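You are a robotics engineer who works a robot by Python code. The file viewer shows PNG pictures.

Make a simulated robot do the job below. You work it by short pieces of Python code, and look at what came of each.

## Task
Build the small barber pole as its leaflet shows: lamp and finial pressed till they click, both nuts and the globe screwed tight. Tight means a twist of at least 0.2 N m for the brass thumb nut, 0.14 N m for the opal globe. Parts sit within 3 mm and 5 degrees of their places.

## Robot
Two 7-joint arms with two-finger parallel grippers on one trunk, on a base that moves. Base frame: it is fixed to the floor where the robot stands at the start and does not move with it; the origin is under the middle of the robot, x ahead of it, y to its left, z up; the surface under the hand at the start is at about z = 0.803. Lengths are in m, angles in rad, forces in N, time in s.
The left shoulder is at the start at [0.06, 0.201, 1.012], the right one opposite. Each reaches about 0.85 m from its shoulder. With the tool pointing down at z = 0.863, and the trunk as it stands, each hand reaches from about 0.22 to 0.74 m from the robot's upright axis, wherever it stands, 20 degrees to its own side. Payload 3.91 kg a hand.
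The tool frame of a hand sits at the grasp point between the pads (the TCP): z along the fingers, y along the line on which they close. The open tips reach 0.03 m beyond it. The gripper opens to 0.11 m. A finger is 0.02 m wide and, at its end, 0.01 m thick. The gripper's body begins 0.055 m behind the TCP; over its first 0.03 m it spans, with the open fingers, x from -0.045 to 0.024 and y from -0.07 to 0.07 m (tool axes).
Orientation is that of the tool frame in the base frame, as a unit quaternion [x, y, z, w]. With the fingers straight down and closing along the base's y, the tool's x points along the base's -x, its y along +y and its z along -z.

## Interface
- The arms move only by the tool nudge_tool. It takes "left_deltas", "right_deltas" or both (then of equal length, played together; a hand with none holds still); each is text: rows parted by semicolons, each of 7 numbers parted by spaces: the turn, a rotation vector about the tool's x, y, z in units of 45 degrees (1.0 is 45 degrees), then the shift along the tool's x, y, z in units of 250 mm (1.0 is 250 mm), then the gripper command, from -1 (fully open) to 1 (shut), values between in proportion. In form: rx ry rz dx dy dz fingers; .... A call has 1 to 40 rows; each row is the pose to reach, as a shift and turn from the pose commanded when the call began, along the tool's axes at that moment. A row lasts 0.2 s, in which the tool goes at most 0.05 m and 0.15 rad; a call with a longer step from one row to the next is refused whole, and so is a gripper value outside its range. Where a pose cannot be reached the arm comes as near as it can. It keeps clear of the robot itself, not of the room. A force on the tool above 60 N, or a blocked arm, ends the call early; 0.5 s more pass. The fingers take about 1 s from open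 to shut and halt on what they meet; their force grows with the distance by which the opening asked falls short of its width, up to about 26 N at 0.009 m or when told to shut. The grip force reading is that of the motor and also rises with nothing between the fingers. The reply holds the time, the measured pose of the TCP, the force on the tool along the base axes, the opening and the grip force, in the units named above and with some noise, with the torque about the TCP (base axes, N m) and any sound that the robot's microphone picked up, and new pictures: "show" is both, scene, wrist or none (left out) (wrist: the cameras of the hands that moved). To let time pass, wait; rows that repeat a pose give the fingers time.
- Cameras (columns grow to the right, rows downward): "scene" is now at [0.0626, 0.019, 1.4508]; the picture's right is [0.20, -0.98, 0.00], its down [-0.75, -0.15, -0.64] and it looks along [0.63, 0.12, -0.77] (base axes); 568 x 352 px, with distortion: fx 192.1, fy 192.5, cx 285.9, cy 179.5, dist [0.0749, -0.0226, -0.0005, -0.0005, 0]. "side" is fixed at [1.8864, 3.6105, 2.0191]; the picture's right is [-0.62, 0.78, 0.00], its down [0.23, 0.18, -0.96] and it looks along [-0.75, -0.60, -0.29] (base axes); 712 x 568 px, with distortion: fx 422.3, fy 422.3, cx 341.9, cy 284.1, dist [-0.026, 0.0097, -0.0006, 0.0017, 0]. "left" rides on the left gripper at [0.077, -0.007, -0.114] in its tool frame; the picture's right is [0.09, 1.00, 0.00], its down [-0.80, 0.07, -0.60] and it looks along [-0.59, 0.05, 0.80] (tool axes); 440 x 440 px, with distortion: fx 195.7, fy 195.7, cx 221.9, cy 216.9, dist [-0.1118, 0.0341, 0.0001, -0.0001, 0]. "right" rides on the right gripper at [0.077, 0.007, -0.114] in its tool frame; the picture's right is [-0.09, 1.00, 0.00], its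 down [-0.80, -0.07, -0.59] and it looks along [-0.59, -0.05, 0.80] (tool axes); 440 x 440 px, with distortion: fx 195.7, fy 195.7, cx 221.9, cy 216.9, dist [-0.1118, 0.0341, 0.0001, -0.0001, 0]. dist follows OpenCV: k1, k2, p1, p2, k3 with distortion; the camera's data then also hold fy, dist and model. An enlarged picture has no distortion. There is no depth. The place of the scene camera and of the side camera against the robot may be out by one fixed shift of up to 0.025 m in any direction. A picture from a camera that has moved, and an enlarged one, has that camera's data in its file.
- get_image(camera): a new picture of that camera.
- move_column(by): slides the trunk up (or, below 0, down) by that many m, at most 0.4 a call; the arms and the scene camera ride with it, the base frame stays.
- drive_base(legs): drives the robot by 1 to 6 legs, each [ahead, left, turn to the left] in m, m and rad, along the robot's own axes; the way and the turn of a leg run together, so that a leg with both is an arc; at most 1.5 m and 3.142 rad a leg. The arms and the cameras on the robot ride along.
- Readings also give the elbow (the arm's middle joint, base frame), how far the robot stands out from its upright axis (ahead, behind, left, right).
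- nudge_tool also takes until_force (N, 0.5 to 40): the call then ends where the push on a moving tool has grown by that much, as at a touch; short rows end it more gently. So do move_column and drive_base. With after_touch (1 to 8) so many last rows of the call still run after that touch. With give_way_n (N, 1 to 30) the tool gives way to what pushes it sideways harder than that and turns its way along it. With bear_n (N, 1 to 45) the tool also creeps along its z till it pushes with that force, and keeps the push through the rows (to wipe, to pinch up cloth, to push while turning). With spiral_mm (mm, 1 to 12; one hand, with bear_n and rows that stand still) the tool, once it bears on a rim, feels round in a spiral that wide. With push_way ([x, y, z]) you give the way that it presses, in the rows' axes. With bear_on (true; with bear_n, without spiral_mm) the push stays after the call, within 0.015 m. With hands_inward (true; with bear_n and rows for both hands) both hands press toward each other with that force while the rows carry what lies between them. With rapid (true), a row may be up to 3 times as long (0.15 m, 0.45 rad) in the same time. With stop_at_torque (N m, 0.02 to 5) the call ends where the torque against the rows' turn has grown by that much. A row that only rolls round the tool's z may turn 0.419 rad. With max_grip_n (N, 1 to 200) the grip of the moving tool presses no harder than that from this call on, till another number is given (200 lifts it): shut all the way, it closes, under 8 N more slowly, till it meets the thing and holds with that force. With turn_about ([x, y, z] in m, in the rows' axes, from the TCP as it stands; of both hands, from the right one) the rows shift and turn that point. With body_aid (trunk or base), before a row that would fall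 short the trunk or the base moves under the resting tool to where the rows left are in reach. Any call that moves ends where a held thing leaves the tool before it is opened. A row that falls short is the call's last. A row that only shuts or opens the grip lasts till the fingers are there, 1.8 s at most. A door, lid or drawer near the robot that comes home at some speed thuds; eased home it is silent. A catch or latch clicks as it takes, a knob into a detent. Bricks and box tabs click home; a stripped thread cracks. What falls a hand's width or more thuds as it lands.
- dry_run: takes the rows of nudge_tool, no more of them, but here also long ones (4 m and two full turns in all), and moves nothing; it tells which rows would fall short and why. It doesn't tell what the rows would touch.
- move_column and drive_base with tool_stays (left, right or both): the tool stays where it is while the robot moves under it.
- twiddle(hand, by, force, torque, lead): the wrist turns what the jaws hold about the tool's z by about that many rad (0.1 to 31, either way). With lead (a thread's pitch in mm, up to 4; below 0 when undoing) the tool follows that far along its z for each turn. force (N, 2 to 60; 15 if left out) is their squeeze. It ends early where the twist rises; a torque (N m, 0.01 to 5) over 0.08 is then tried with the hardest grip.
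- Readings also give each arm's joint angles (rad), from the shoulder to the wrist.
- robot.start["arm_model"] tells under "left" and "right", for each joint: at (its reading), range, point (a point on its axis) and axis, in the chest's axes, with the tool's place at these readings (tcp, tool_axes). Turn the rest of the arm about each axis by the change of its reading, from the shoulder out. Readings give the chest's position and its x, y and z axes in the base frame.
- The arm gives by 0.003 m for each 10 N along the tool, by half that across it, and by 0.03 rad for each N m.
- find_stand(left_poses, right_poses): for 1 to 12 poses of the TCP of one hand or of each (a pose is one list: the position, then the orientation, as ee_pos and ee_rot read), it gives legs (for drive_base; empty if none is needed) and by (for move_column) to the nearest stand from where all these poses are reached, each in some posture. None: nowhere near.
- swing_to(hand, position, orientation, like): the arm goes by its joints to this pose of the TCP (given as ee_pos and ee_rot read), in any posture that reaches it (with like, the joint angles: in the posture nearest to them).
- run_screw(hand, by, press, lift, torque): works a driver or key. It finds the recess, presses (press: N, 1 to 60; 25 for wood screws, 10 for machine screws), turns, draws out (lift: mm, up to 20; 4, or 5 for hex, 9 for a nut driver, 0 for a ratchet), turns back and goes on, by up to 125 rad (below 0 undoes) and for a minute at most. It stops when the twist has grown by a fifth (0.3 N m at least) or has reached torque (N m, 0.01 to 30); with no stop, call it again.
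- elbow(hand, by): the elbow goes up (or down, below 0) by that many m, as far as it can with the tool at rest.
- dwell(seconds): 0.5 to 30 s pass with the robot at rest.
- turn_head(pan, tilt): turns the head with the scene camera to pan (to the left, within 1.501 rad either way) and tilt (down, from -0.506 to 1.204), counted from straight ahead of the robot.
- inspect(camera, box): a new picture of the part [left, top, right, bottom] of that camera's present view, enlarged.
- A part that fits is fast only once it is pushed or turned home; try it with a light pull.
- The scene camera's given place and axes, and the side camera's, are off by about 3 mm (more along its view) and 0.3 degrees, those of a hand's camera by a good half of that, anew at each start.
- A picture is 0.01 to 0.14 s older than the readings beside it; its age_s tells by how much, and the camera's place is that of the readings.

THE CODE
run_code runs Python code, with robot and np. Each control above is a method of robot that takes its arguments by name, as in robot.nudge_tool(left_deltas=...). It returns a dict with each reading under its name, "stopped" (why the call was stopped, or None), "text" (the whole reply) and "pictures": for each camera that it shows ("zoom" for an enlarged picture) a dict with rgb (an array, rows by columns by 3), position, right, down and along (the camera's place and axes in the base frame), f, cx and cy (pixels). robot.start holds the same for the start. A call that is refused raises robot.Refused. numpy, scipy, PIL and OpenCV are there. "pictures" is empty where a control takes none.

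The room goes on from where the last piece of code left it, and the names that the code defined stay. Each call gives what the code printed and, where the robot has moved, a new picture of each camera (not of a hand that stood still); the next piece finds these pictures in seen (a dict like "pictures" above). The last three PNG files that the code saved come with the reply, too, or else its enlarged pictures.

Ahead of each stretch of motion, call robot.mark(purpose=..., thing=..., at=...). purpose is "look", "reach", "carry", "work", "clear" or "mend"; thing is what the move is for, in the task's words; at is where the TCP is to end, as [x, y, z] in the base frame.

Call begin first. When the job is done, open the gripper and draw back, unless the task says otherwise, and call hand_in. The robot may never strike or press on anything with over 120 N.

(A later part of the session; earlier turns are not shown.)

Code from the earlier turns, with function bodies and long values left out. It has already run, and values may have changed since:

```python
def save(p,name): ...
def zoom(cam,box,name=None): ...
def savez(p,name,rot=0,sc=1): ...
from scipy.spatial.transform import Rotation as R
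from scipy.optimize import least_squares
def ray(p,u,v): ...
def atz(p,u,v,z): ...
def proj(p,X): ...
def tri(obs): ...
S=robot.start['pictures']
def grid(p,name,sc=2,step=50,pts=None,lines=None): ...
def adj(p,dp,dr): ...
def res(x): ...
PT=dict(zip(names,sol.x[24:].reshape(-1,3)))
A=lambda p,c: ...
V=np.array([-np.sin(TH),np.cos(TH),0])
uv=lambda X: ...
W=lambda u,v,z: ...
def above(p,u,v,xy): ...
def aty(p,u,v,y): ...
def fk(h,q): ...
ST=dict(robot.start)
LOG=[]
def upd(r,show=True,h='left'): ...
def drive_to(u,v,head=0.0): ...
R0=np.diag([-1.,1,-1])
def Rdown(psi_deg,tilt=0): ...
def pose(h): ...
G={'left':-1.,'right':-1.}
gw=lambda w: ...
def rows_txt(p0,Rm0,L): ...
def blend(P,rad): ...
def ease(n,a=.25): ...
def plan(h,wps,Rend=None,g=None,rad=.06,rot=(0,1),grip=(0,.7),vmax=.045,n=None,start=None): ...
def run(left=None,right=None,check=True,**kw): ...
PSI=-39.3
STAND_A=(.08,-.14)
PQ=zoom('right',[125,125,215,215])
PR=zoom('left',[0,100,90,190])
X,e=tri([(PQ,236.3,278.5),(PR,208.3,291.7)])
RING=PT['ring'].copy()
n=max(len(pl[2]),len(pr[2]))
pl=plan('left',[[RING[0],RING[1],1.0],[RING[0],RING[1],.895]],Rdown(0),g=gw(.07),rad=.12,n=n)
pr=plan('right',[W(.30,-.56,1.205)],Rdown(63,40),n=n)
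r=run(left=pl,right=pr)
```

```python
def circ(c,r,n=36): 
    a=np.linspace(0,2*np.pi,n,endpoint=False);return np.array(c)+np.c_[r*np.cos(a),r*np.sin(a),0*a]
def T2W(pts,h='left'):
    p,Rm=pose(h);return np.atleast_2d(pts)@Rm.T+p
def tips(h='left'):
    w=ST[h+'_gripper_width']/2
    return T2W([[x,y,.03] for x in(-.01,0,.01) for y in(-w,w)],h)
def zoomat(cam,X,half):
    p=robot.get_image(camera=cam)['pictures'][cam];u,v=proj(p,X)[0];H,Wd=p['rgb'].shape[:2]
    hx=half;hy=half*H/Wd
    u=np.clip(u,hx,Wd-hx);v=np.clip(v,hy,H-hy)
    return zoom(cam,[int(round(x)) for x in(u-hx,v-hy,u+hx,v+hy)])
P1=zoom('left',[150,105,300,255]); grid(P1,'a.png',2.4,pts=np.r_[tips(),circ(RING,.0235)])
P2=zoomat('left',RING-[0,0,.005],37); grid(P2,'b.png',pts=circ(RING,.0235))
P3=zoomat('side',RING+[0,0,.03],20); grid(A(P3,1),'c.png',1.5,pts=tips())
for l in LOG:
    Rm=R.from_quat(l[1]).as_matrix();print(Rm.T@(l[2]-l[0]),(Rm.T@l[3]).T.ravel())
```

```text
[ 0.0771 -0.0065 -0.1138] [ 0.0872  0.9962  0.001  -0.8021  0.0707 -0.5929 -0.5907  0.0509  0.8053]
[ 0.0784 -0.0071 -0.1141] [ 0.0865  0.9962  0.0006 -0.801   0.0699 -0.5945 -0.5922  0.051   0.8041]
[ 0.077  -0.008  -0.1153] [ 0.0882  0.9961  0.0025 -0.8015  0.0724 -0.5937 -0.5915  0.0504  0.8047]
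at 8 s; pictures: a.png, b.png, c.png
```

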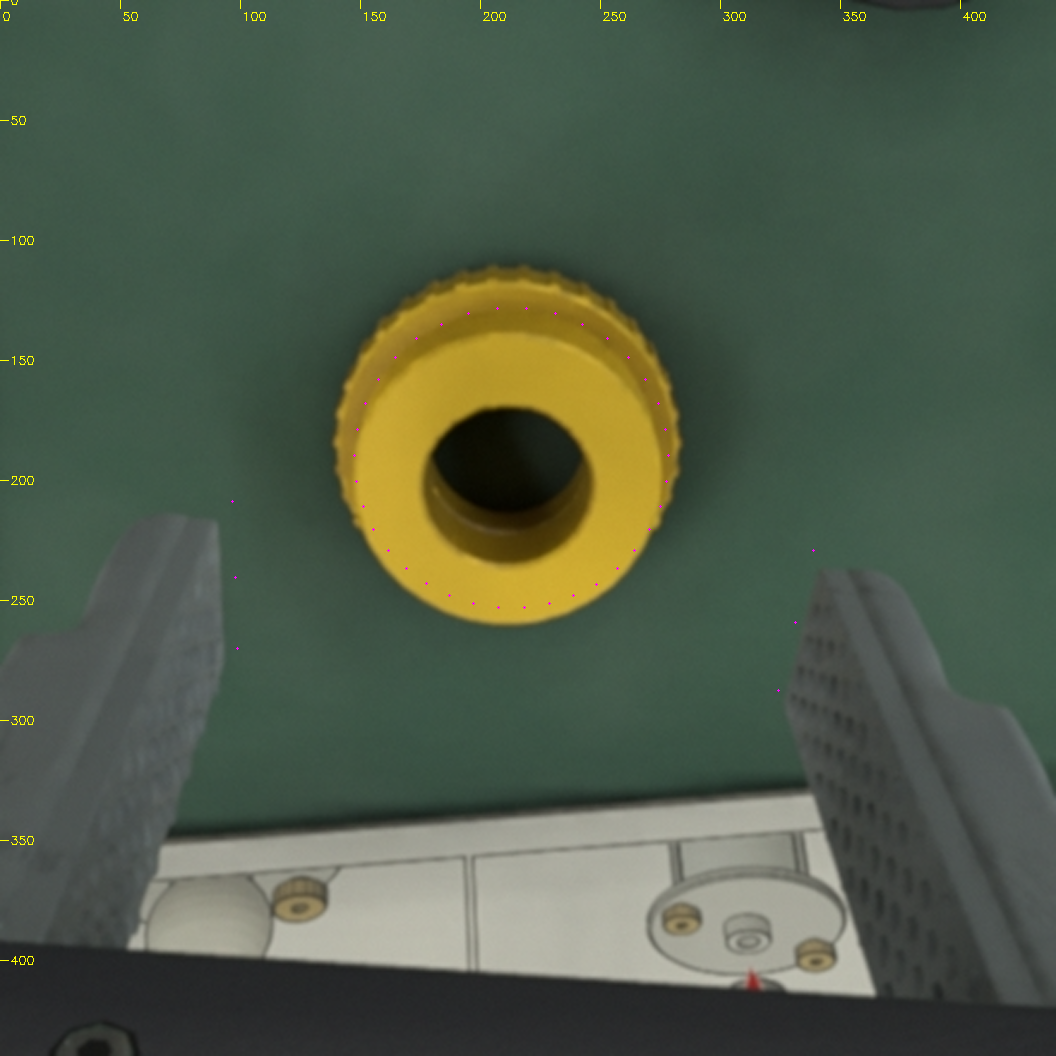

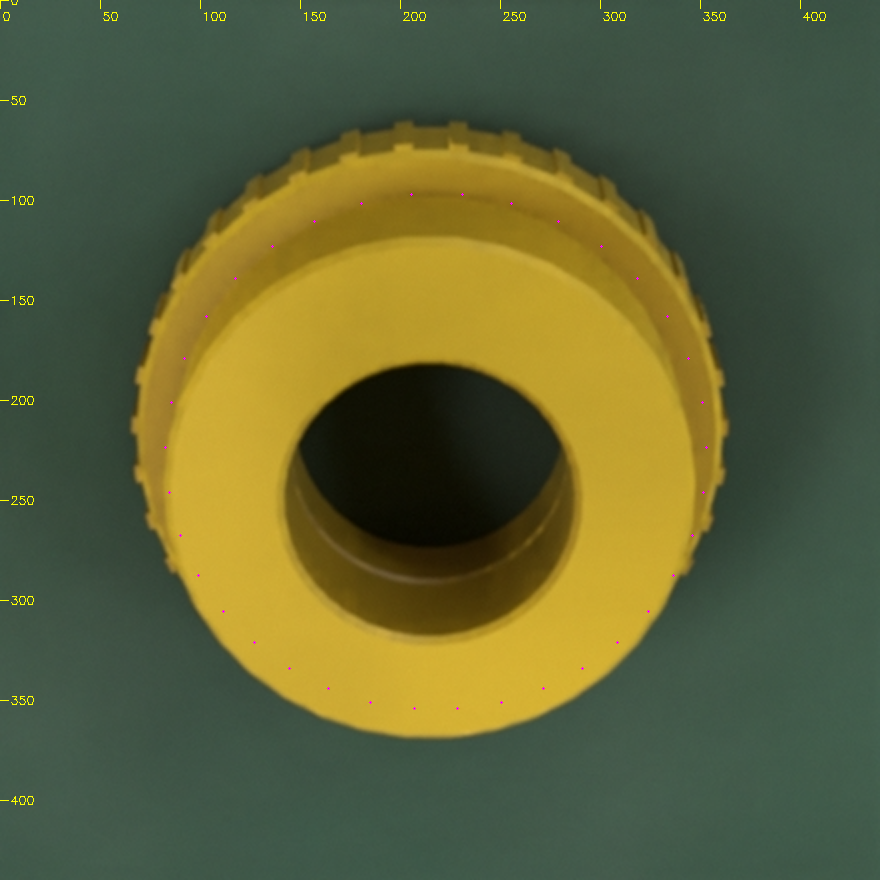

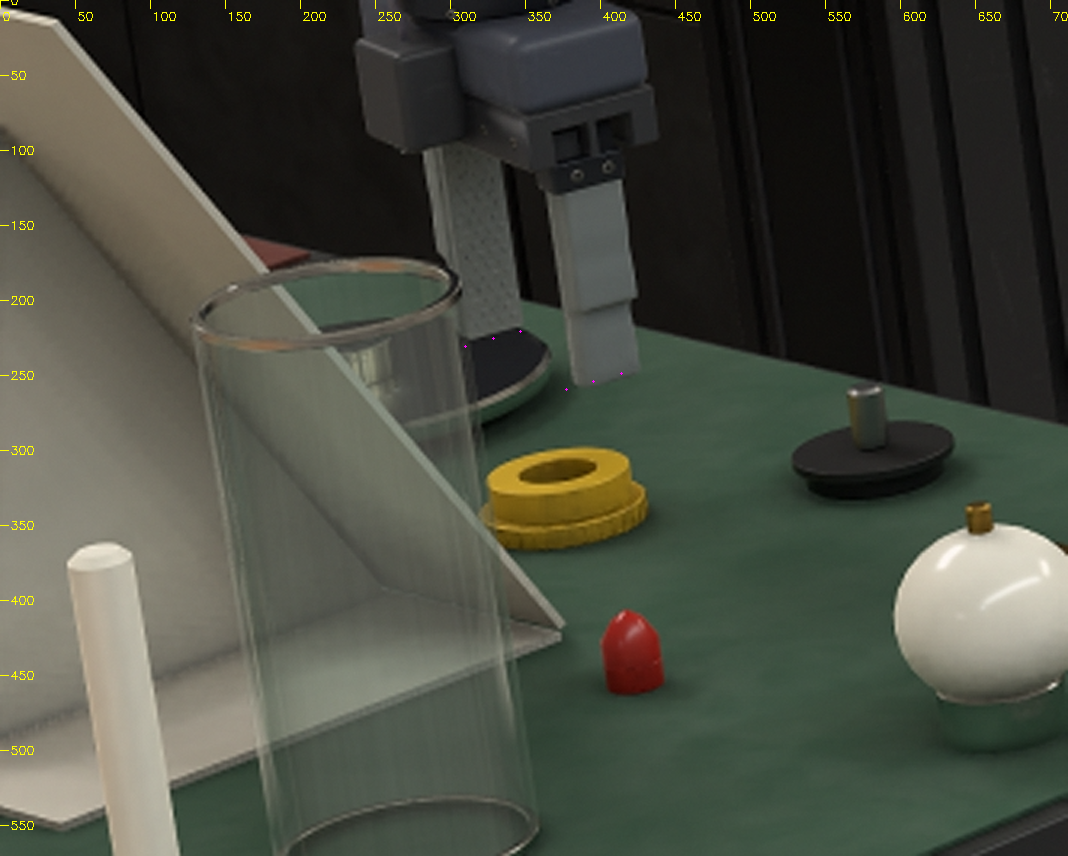

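```python
RCT={'left':np.array([[.0872,.9962,0],[-.8019,.0702,-.5934],[-.5912,.0517,.8049]]).T,'right':np.array([[-.0872,.9962,0],[-.8019,-.0702,-.5934],[-.5912,-.0517,.8049]]).T}
PCT={'left':np.array([.0772,-.0068,-.1142]),'right':np.array([.0772,.0068,-.1142])}
def campose(p,h='left'):
    Rm=R.from_matrix(np.array([p['right'],p['down'],p['along']]).T@RCT[h].T).as_matrix()
    return np.array(p['position'])-Rm@PCT[h],Rm
def pose(h): return campose(robot.get_image(camera=h)['pictures'][h],h)
def intool(p,h='left'):
    q=dict(p);q['position']=PCT[h];q['right'],q['down'],q['along']=RCT[h].T;return q
for l in LOG: 
    pp,Rm=campose(dict(position=l[2],right=l[3][:,0],down=l[3][:,1],along=l[3][:,2]));print(pp,l[0],R.from_matrix(Rm@R0.T).as_rotvec())
print(campose(S['left'])[0],campose(S['right'],'right')[0],'target',RING, pose('right')[0],W(.30,-.56,1.205))
q=intool(P1)
for a in[(90.5,217),(93,276),(341,237),(326,294)]: print(atz(q,*a,.03))
def fitc(p,px,z):
    Q=np.array([atz(p,u,v,z)[:2] for u,v in px])
    s=least_squares(lambda x:np.linalg.norm(Q-x[:2],axis=1)-x[2],np.r_[Q.mean(0),.02]);return s.x
print(fitc(P2,[(82,243),(215,118),(348,243),(215,369)],.8233),fitc(P2,[(142,248),(215,181),(288,248),(215,317)],.8233))
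print(tri([(P2,215,249),(A(P3,1),372,314)]))
print('gear',fitc(P2,[(67,220),(215,72),(364,215),(109,116),(322,116)],.813))
print(tri([(seen['left'],292,69),(A(P3,1),576,258)]),PT['cap'])
```

```text
[0.3272 0.3044 1.1987] [0.3272 0.3042 1.1991] [-0.001   0.0025 -0.    ]
[0.4302 0.1794 1.1986] [0.4313 0.1798 1.1986] [-0.0004  0.0006 -0.0007]
[0.3862 0.4442 0.8962] [0.3859 0.4456 0.8951] [-0.0024 -0.0005 -0.001 ]
[0.3257 0.3025 1.0736] [0.3097 0.0021 1.0867] target [0.3861 0.4448 0.8233] [ 0.3966 -0.4939  1.2054] [ 0.3984 -0.4949  1.205 ]
[ 0.0081 -0.0351  0.03  ]
[-0.0114 -0.0351  0.03  ]
[0.0082 0.0374 0.03  ]
[-0.0116  0.0373  0.03  ]
[0.3894 0.4446 0.0233] [0.3893 0.4446 0.0127]
(array([0.3873, 0.4452, 0.8238]), array([0.0013, 0.0013]))
gear [0.3887 0.4446 0.0271]
(array([0.2953, 0.4886, 0.8379]), array([0.0014, 0.0014])) [0.2942 0.4883 0.8368]
at 8 s; pictures: none, as the robot has not moved
```

```python
DC={'left':np.array([.0017,-.0011,0]),'right':np.zeros(3)}
def C(p,h='left'):
    q=dict(p);q['position']=np.array(p['position'])+campose(p,h)[1]@DC[h];return q
def intool(p,h='left'):
    q=dict(p);q['position']=PCT[h]+DC[h];q['right'],q['down'],q['along']=RCT[h].T;return q
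def addgrip(pl,g):
    pl[2].append((pl[2][-1][0],pl[2][-1][1],g));return pl
c=fitc(C(P2),[(82,243),(215,118),(348,243),(215,369)],.8233);print(c)
r=run(addgrip(plan('left',[[c[0],c[1],.845]],Rdown(0),g=gw(.06),vmax=.02),1),max_grip_n=20)
P4=zoom('left',[160,120,290,250]); grid(intool(P4),'a.png',2.2,pts=circ([0,0,.022],.0233))
P5=zoomat('side',RING+[0,0,.02],20); grid(A(P5,1),'b.png',1.5,pts=tips())
```

```text
[0.3877 0.4435 0.0233]
t 10.6 stop None uvz [0.4611 0.3656 0.8541] F [0.0, -0.8, 18.2] T [-0.09, 0.1, -0.01] w 0.0001 gf 9.5 chest z 1.1371 {"left joints allow a turn about the tool's z of": [2.793, -4.887]}
at 11 s; pictures: scene, left, side, a.png, b.png
```

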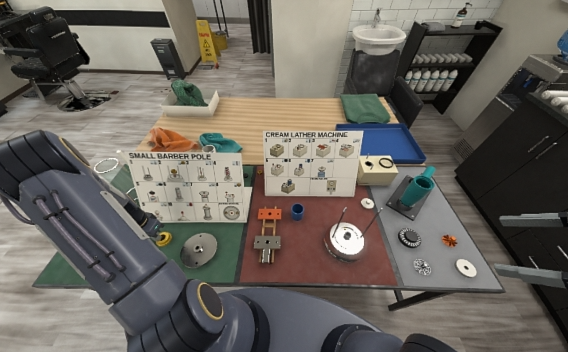

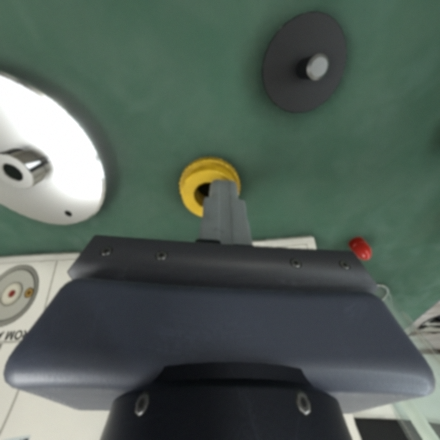

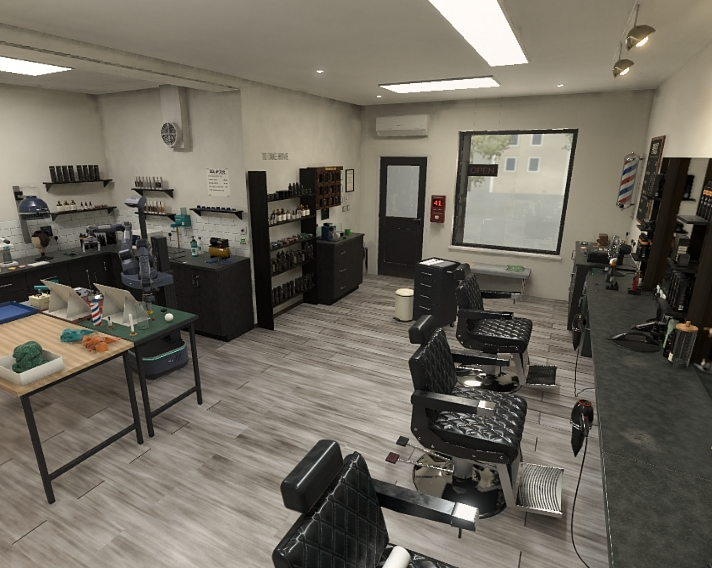

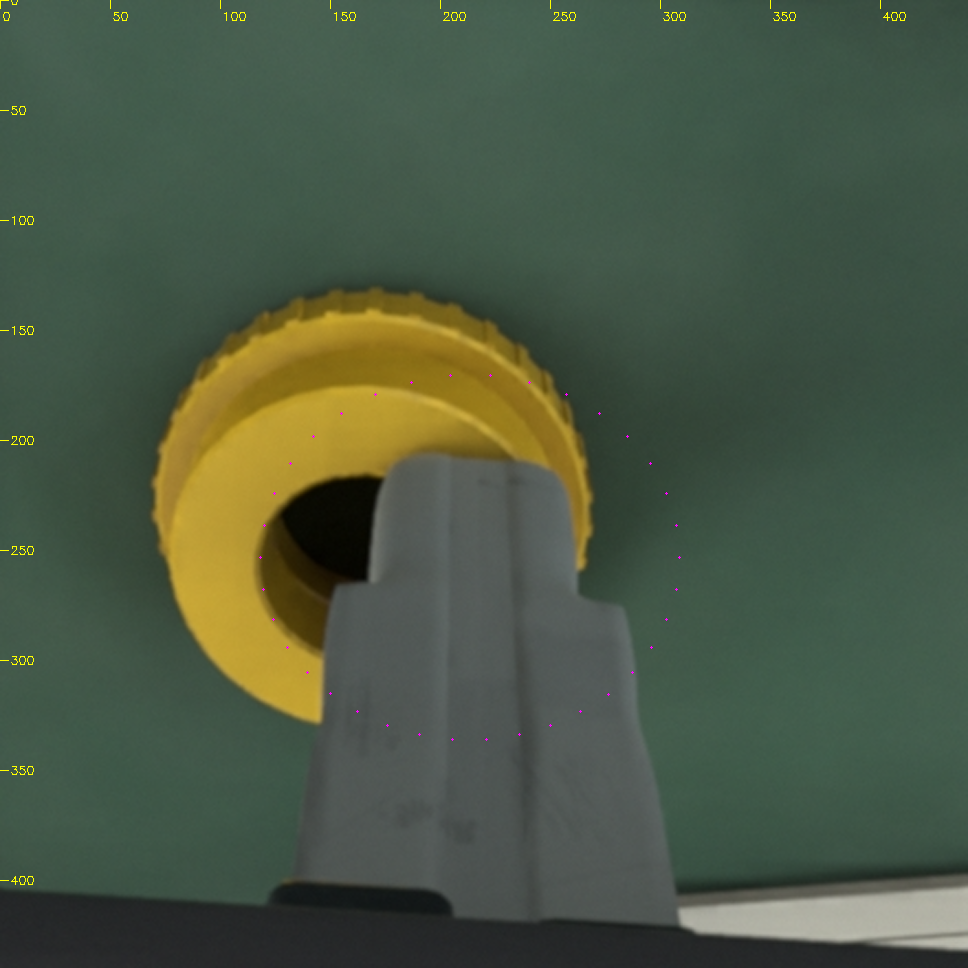

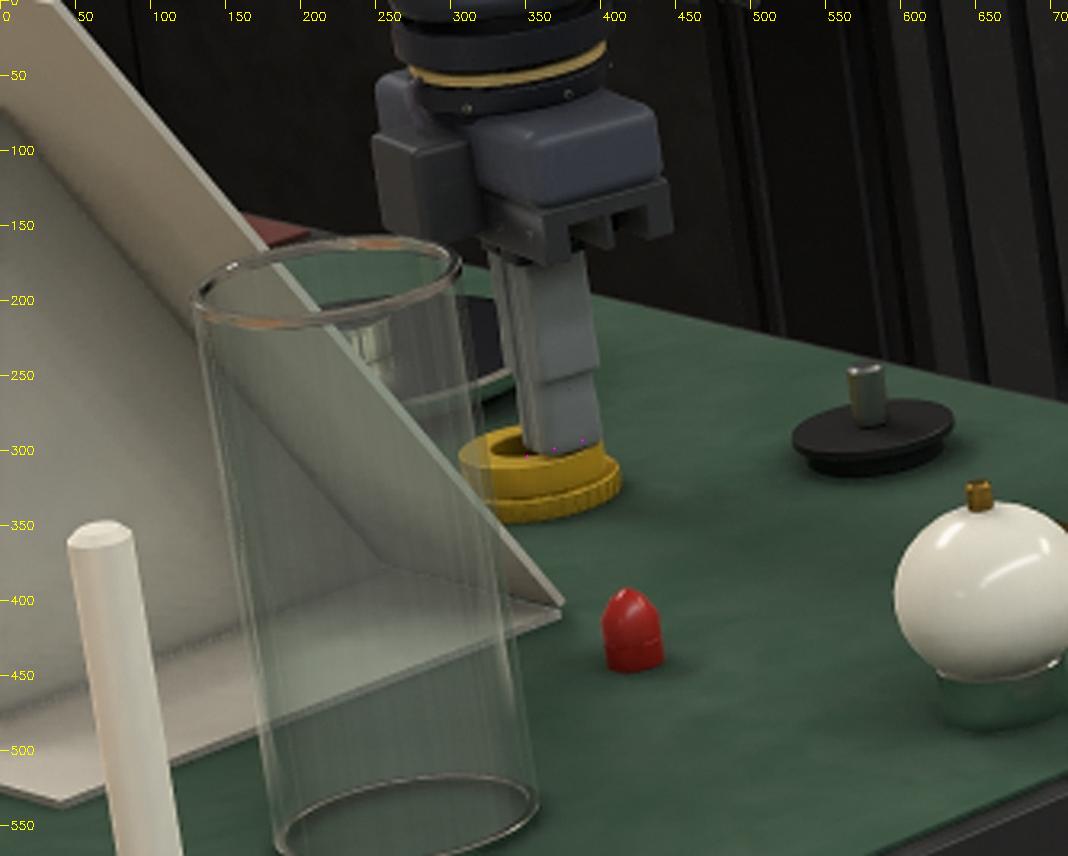

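```python
print(atz(intool(P4),217,208,.03), fitc(intool(P4),[(77,240),(100,198),(165,175),(230,205),(100,305),(145,328)],.03))
c=fitc(C(P4),[(77,240),(100,198),(165,175),(230,205),(100,305),(145,328)],.8238);print(c,pose('left')[0])
robot.mark(purpose='mend',thing='yellow drive ring',at=[float(c[0]),float(c[1]),.845])
p0,Rm0=pose('left')
pl=plan('left',[p0+[0,0,.018],[c[0],c[1],p0[2]+.024]],g=gw(.066),grip=(.5,1),rad=.005,n=4)
r=run(pl)
P4=zoom('left',[150,110,300,260]); grid(intool(P4),'a.png',2.2,pts=circ([0,0,pose('left')[0][2]-.8238],.0233));print(pose('left')[0])
```

```text
[0.0102 0.0001 0.03  ] [-0.0056 -0.0122  0.023 ]
[0.3909 0.4302 0.0228] [0.3858 0.4423 0.8529]
t 11.9 stop None uvz [0.462  0.3525 0.8689] F [0.0, 0.4, 0.1] T [0.0, 0.04, 0.0] w 0.0655 gf 0.0 chest z 1.1365 {"left joints allow a turn about the tool's z of": [2.793, -4.887]}
[0.3889 0.43   0.8688]
at 12 s; pictures: scene, left, side, a.png
```

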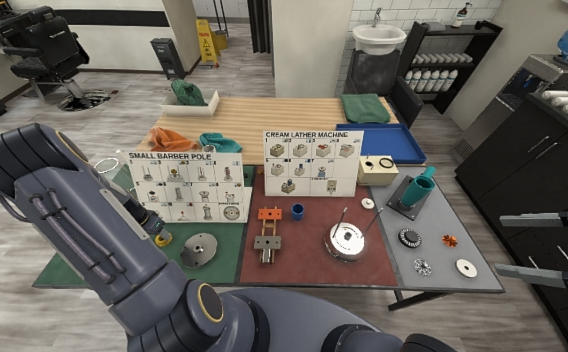

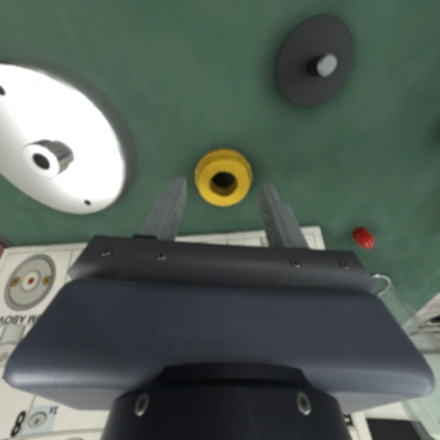

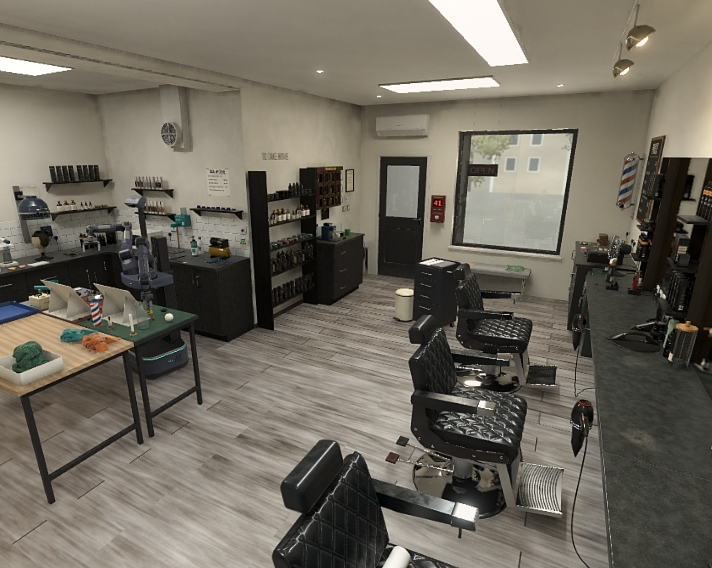

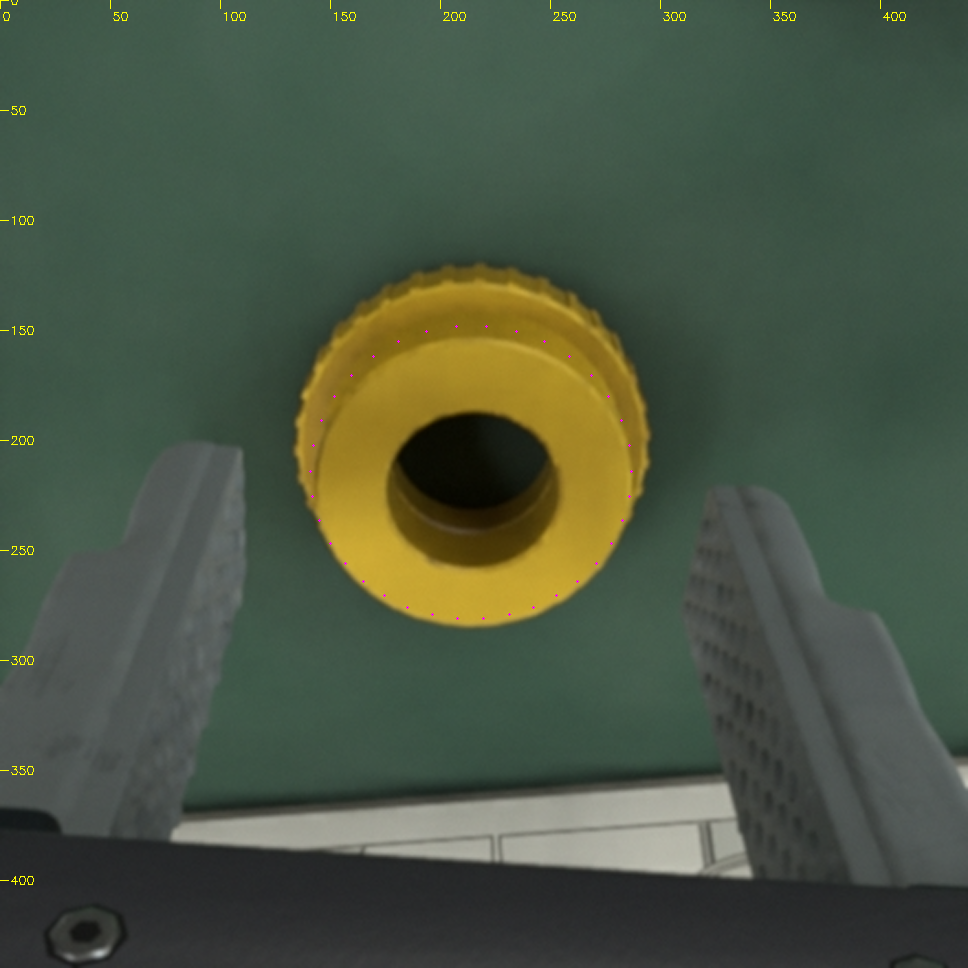

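```python
q=intool(P4)
for a in[(109.5,203.5),(112,262),(322,222),(309.5,279)]: print(atz(q,*a,.03))
p0,Rm0=pose('left')
c=fitc(q,[(143.5,220),(215,153.5),(287,220),(215,284.5)],p0[2]-.8238);print(c)
tgt=p0+Rm0@[c[0],c[1],0];tgt[2]=.8452
r=run(plan('left',[tgt],vmax=.012))
print(pose('left')[0])
def grip(g=1,n=None,h='left'):
    kw={'max_grip_n':n} if n else {}
    G[h]=g;return upd(robot.nudge_tool(**{h+'_deltas':'0 0 0 0 0 0 %.4f'%g},**kw),h=h)
if abs(ST['left_force'][2])<2.5: grip(1,20)
P4=zoom('left',[160,120,290,250]); grid(intool(P4),'a.png',2.2,pts=circ([0,0,.0215],.0233))
P5=zoomat('side',RING+[0,0,.02],20); grid(A(P5,1),'b.png',1.5,pts=tips())
```

```text
[ 0.0098 -0.0307  0.03  ]
[-0.0095 -0.0304  0.03  ]
[0.0094 0.0307 0.03  ]
[-0.0103  0.0309  0.03  ]
[-0.0016  0.0007  0.0231]
t 12.6 stop None uvz [0.4651 0.3521 0.8443] F [0.0, 1.0, 0.1] T [-0.01, -0.02, -0.05] w 0.0655 gf 0.0 chest z 1.1365 {"left joints allow a turn about the tool's z of": [2.793, -4.887]}
[0.3922 0.4318 0.8443]
t 13.9 stop None uvz [0.4652 0.3521 0.8442] F [-0.4, -1.2, 0.9] T [0.05, 0.04, -0.01] w 0.0453 gf 17.9 chest z 1.1365 {'left_mean force': [-0.15, 0.23, -0.12], 'right_mean force': [0.17, 0.02, 0.09], "left joints allow a turn about the tool's z of": [2.793, -4.887]}
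at 14 s; pictures: scene, left, side, a.png, b.png
```

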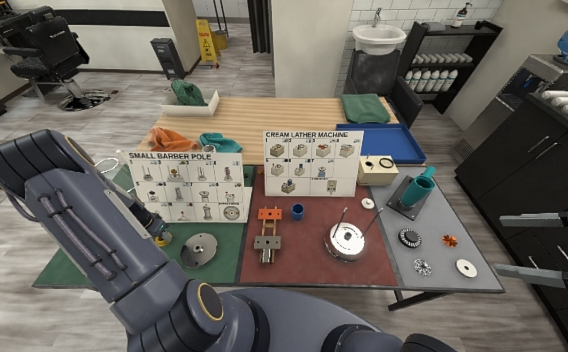

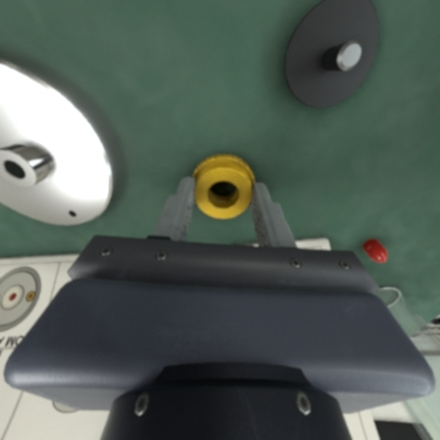

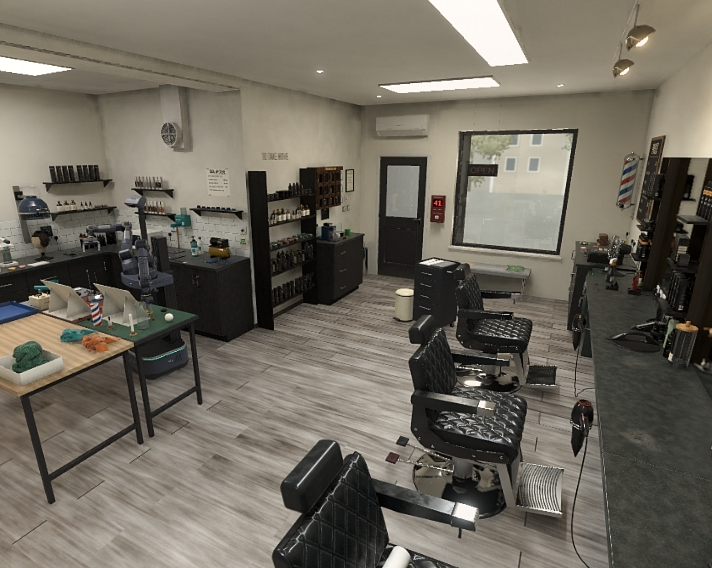

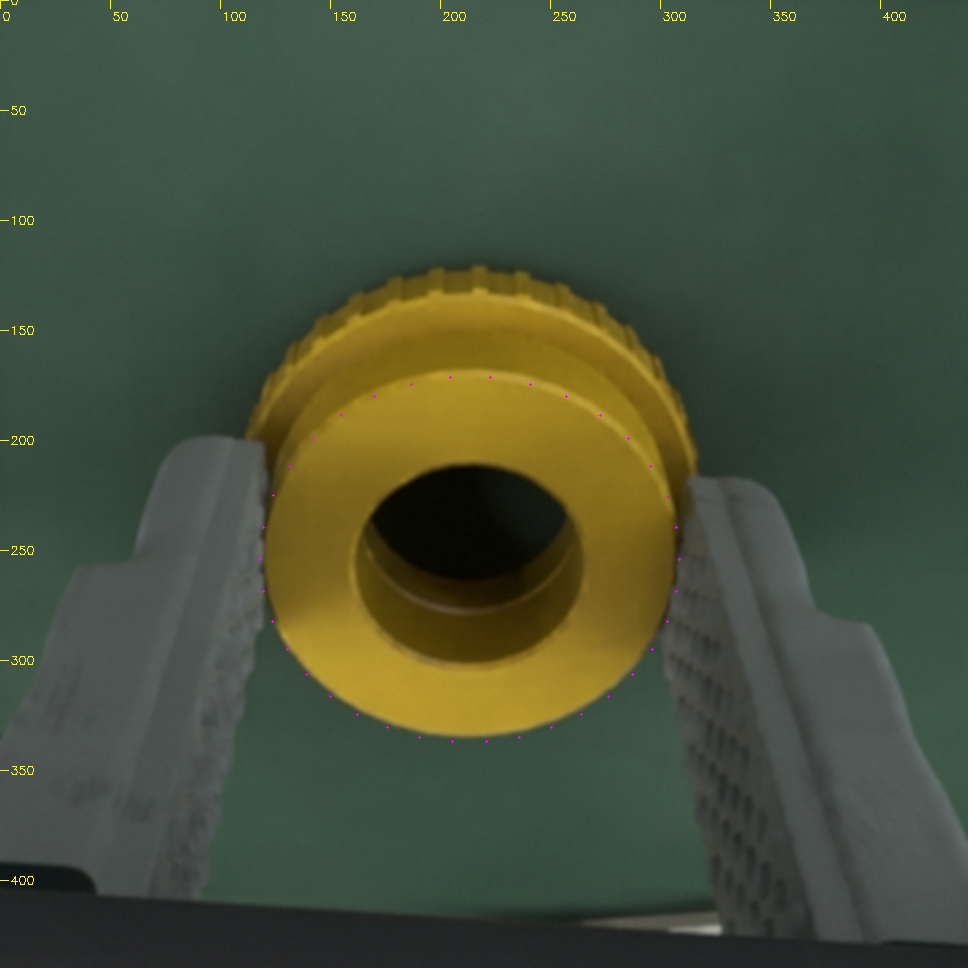

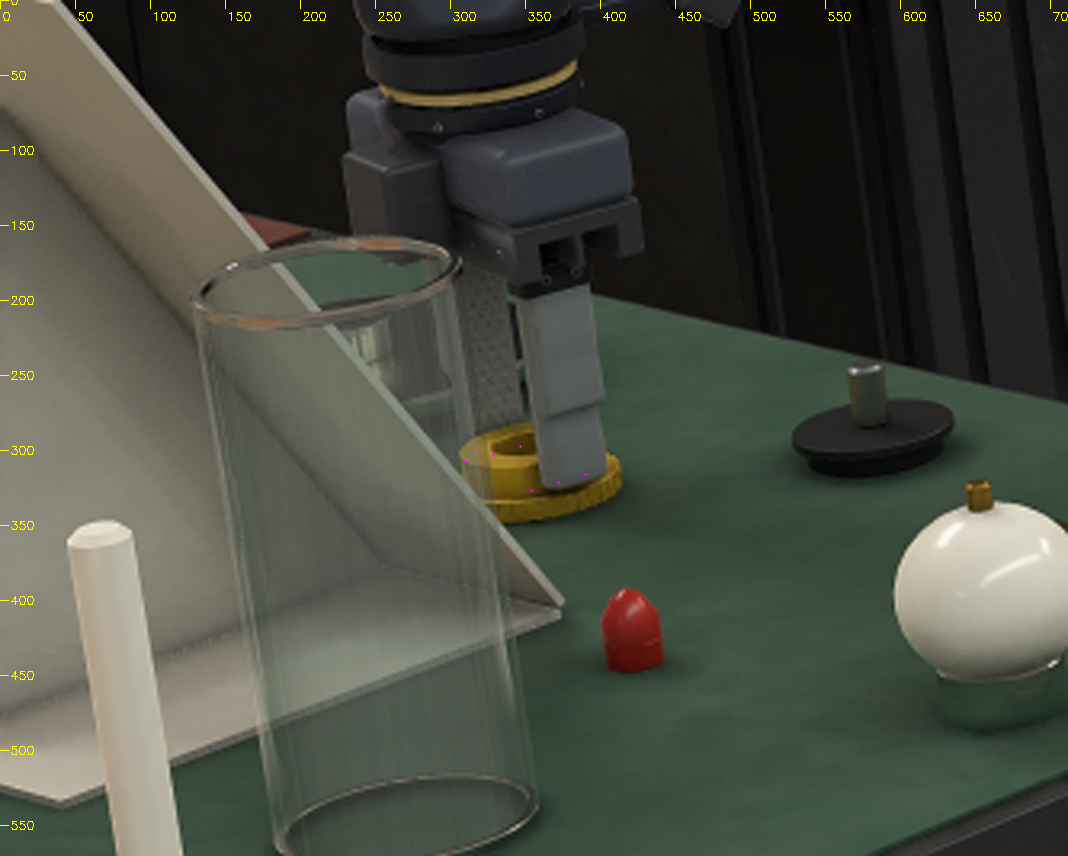

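```python
POLE=W(.456,-.363,0)
at=lambda P,z:[float(P[0]),float(P[1]),float(z)]
robot.mark(purpose='carry',thing='yellow drive ring',at=at(POLE,.888))
p0,_=pose('left')
r=run(plan('left',[at(p0,1.0),W(.44,-.1,1.14),at(POLE,1.16),at(POLE,1.035)],Rdown(PSI),rad=[.13,.15,.055],rot=(.1,.75)))
print(pose('left'),ST['left_joint angles'],ST['left_elbow'])
def rods(z): return [np.r_[(POLE+s*.052*V)[:2],z] for s in(-1,1)]
P6=zoomat('left',at(POLE,.876),45); grid(C(P6),'a.png',pts=circ(at(POLE,.876),.012))
P7=zoomat('right',at(POLE,.96),75); grid(P7,'b.png',pts=np.r_[circ(at(POLE,.876),.012),rods(1.0635),tips()])
P8=zoomat('side',at(POLE,.97),30); grid(A(P8,1),'c.png',1.5,pts=np.r_[circ(at(POLE,.876),.012,8),rods(1.0635),tips()])
```

```text
t 20.9 stop None uvz [ 0.4547 -0.3644  1.0311] F [0.6, -0.3, -0.8] T [0.01, -0.01, -0.03] w 0.0453 gf 17.6 chest z 1.1364 {"left joints allow a turn about the tool's z of": [3.665, -3.491]}
(array([ 0.5153, -0.2743,  1.0326]), array([[-0.7742,  0.6329,  0.0024],
       [ 0.6329,  0.7742,  0.0028],
       [-0.0001,  0.0037, -1.    ]])) [-0.672, 0.983, 0.222, 1.365, -0.471, 1.124, 0.407] [0.3843, -0.0218, 1.3726]
at 21 s; pictures: scene, left, side, a.png, b.png, c.png
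```

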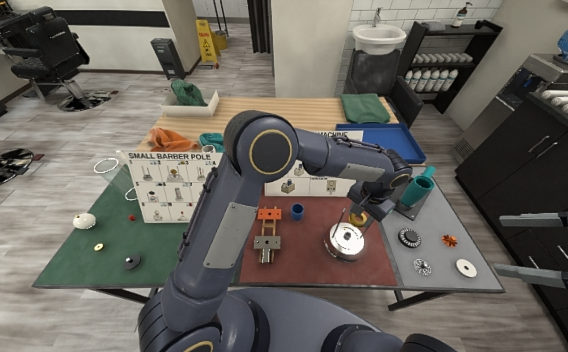

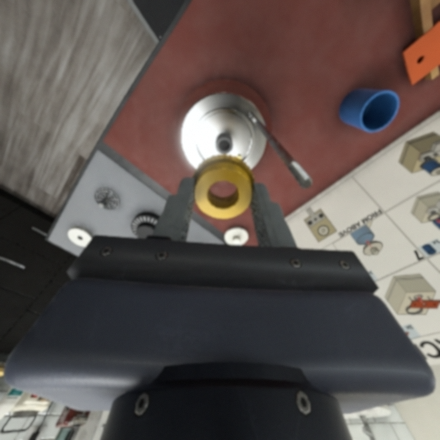

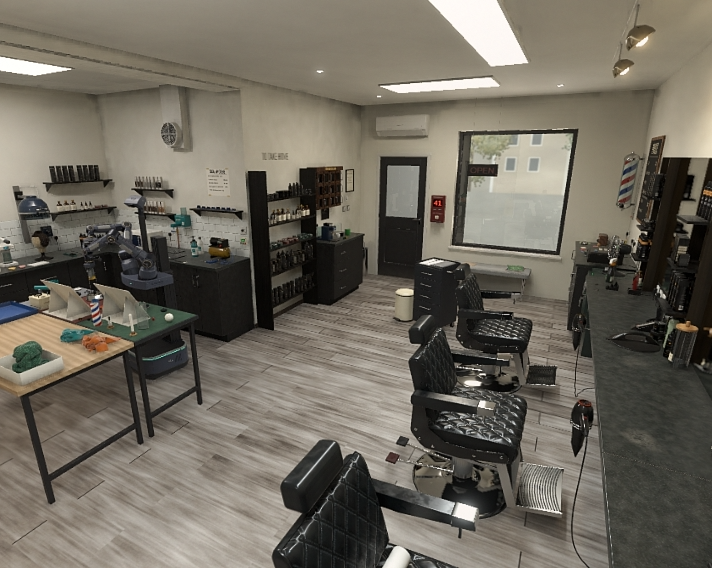

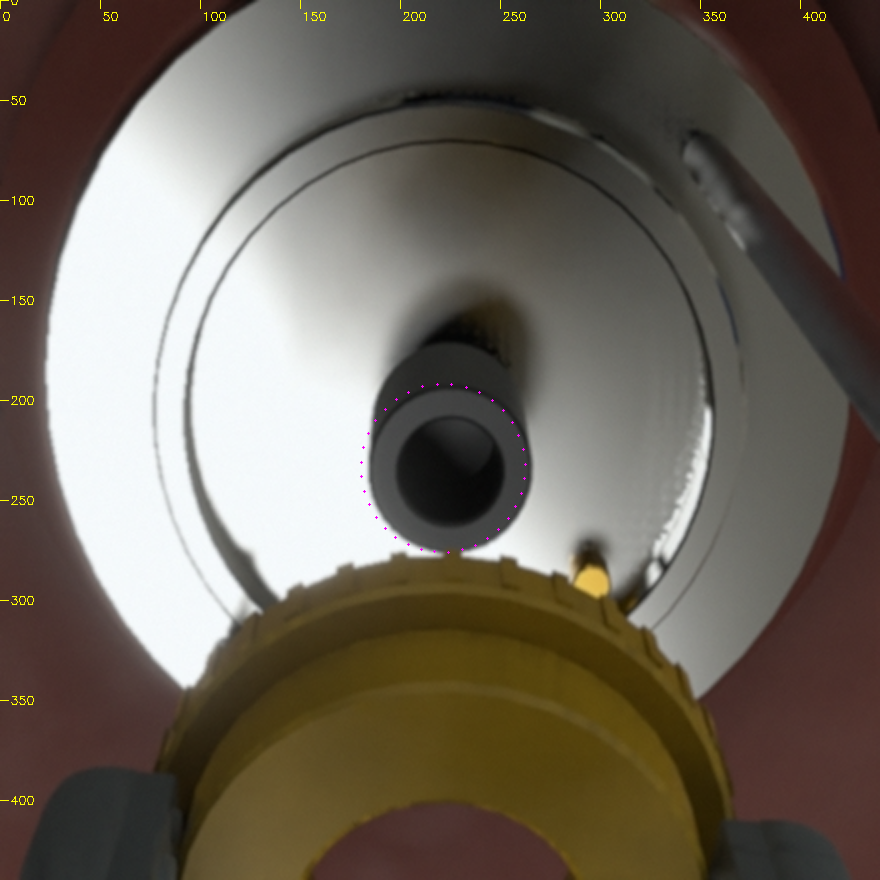

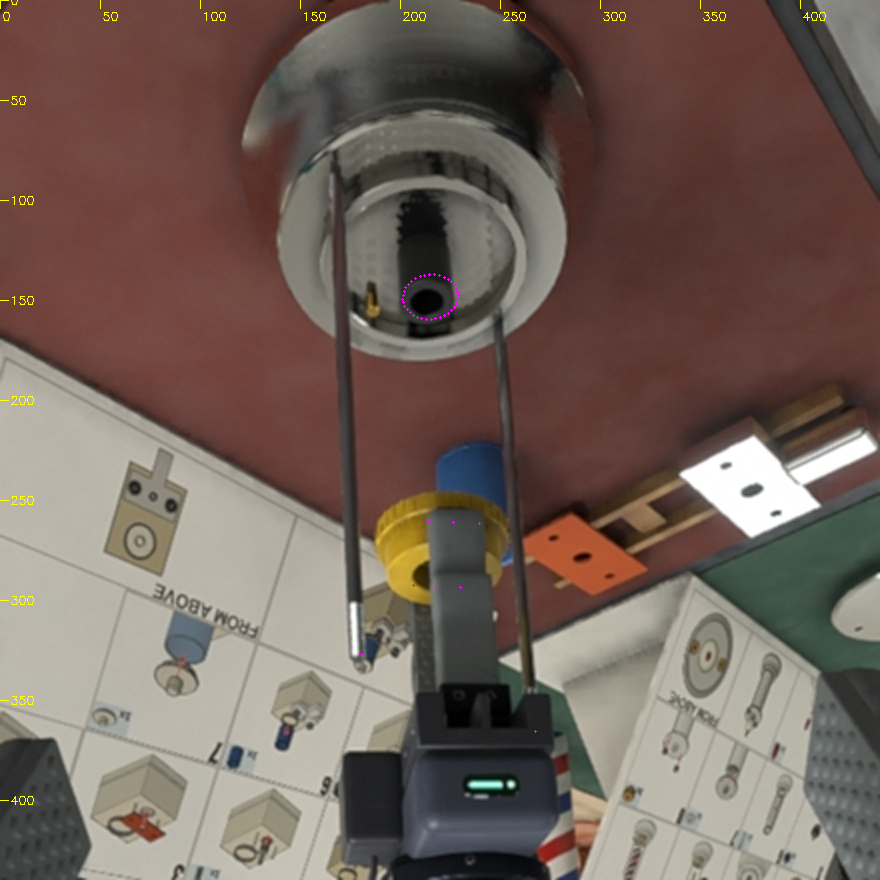

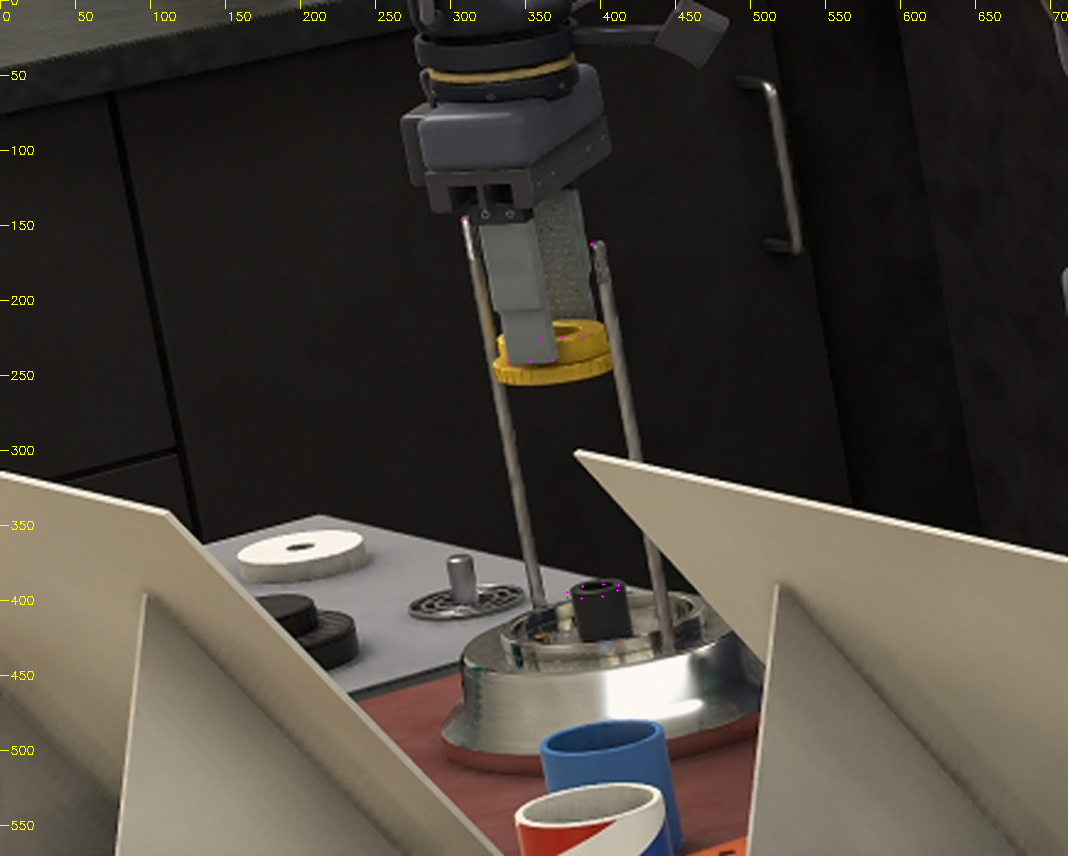

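```python
c=fitc(C(P6),[(184.5,234),(225,194),(265.5,234),(225,275)],.877);print(c,uv(np.r_[c[:2],0]), fitc(C(P6),[(198,235),(225,207.5),(252,235),(225,262.5)],.877))
print(tri([(C(P6),225,235),(P7,213,150.5)]),tri([(C(P6),225,235),(A(P8,1),398,391.5)]))
print('rim in',fitc(C(P6),[(92,205),(225,70),(357,205),(130,298),(317,298)],.857),'out',fitc(C(P6),[(76.5,205),(225,52),(372,205),(121,312),(326,313)],.857))
ringT=fitc(intool(P4),[(120,252),(213,167.5),(307,252),(213,334.5)],.0212);print('ring in tool',ringT)
POLE=np.r_[c[:2],0]
tgt=POLE-Rdown(PSI)@[ringT[0],ringT[1],0]
r=run(plan('left',[at(tgt,.924)],Rdown(PSI),vmax=.018,rot=(0,.5)))
print(pose('left'))
P6=zoom('left',[170,130,280,240]); grid(C(P6),'a.png',pts=circ(at(POLE,.877),.0115))
P7=zoomat('right',at(POLE,.90),37); grid(P7,'b.png',pts=np.r_[circ(at(POLE,.877),.0115,12),tips()])
P8=zoomat('side',at(POLE,.97),30); grid(A(P8,1),'c.png',1.5,pts=np.r_[circ(at(POLE,.877),.0115,8),rods(1.0635),tips()])
```

```text
[ 0.5158 -0.2714  0.0117] [ 0.4568 -0.3621  0.    ] [ 0.5158 -0.2714  0.0079]
(array([ 0.5167, -0.2716,  0.8765]), array([0.0008, 0.0008])) (array([ 0.5144, -0.2707,  0.8781]), array([0.0011, 0.0011]))
rim in [ 0.5158 -0.2713  0.0403] out [ 0.5164 -0.2717  0.0453]
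ring in tool [ 0.0009 -0.      0.023 ]
t 23.0 stop None uvz [ 0.4556 -0.362   0.9245] F [0.4, -0.3, -0.3] T [-0.02, 0.01, -0.01] w 0.0453 gf 18.2 chest z 1.1364 {"left joints allow a turn about the tool's z of": [3.84, -3.491]}
(array([ 0.5164, -0.2733,  0.9249]), array([[-0.7733,  0.6341,  0.0019],
       [ 0.6341,  0.7733,  0.0025],
       [ 0.0001,  0.0032, -1.    ]]))
at 23 s; pictures: scene, left, side, a.png, b.png, c.png
```

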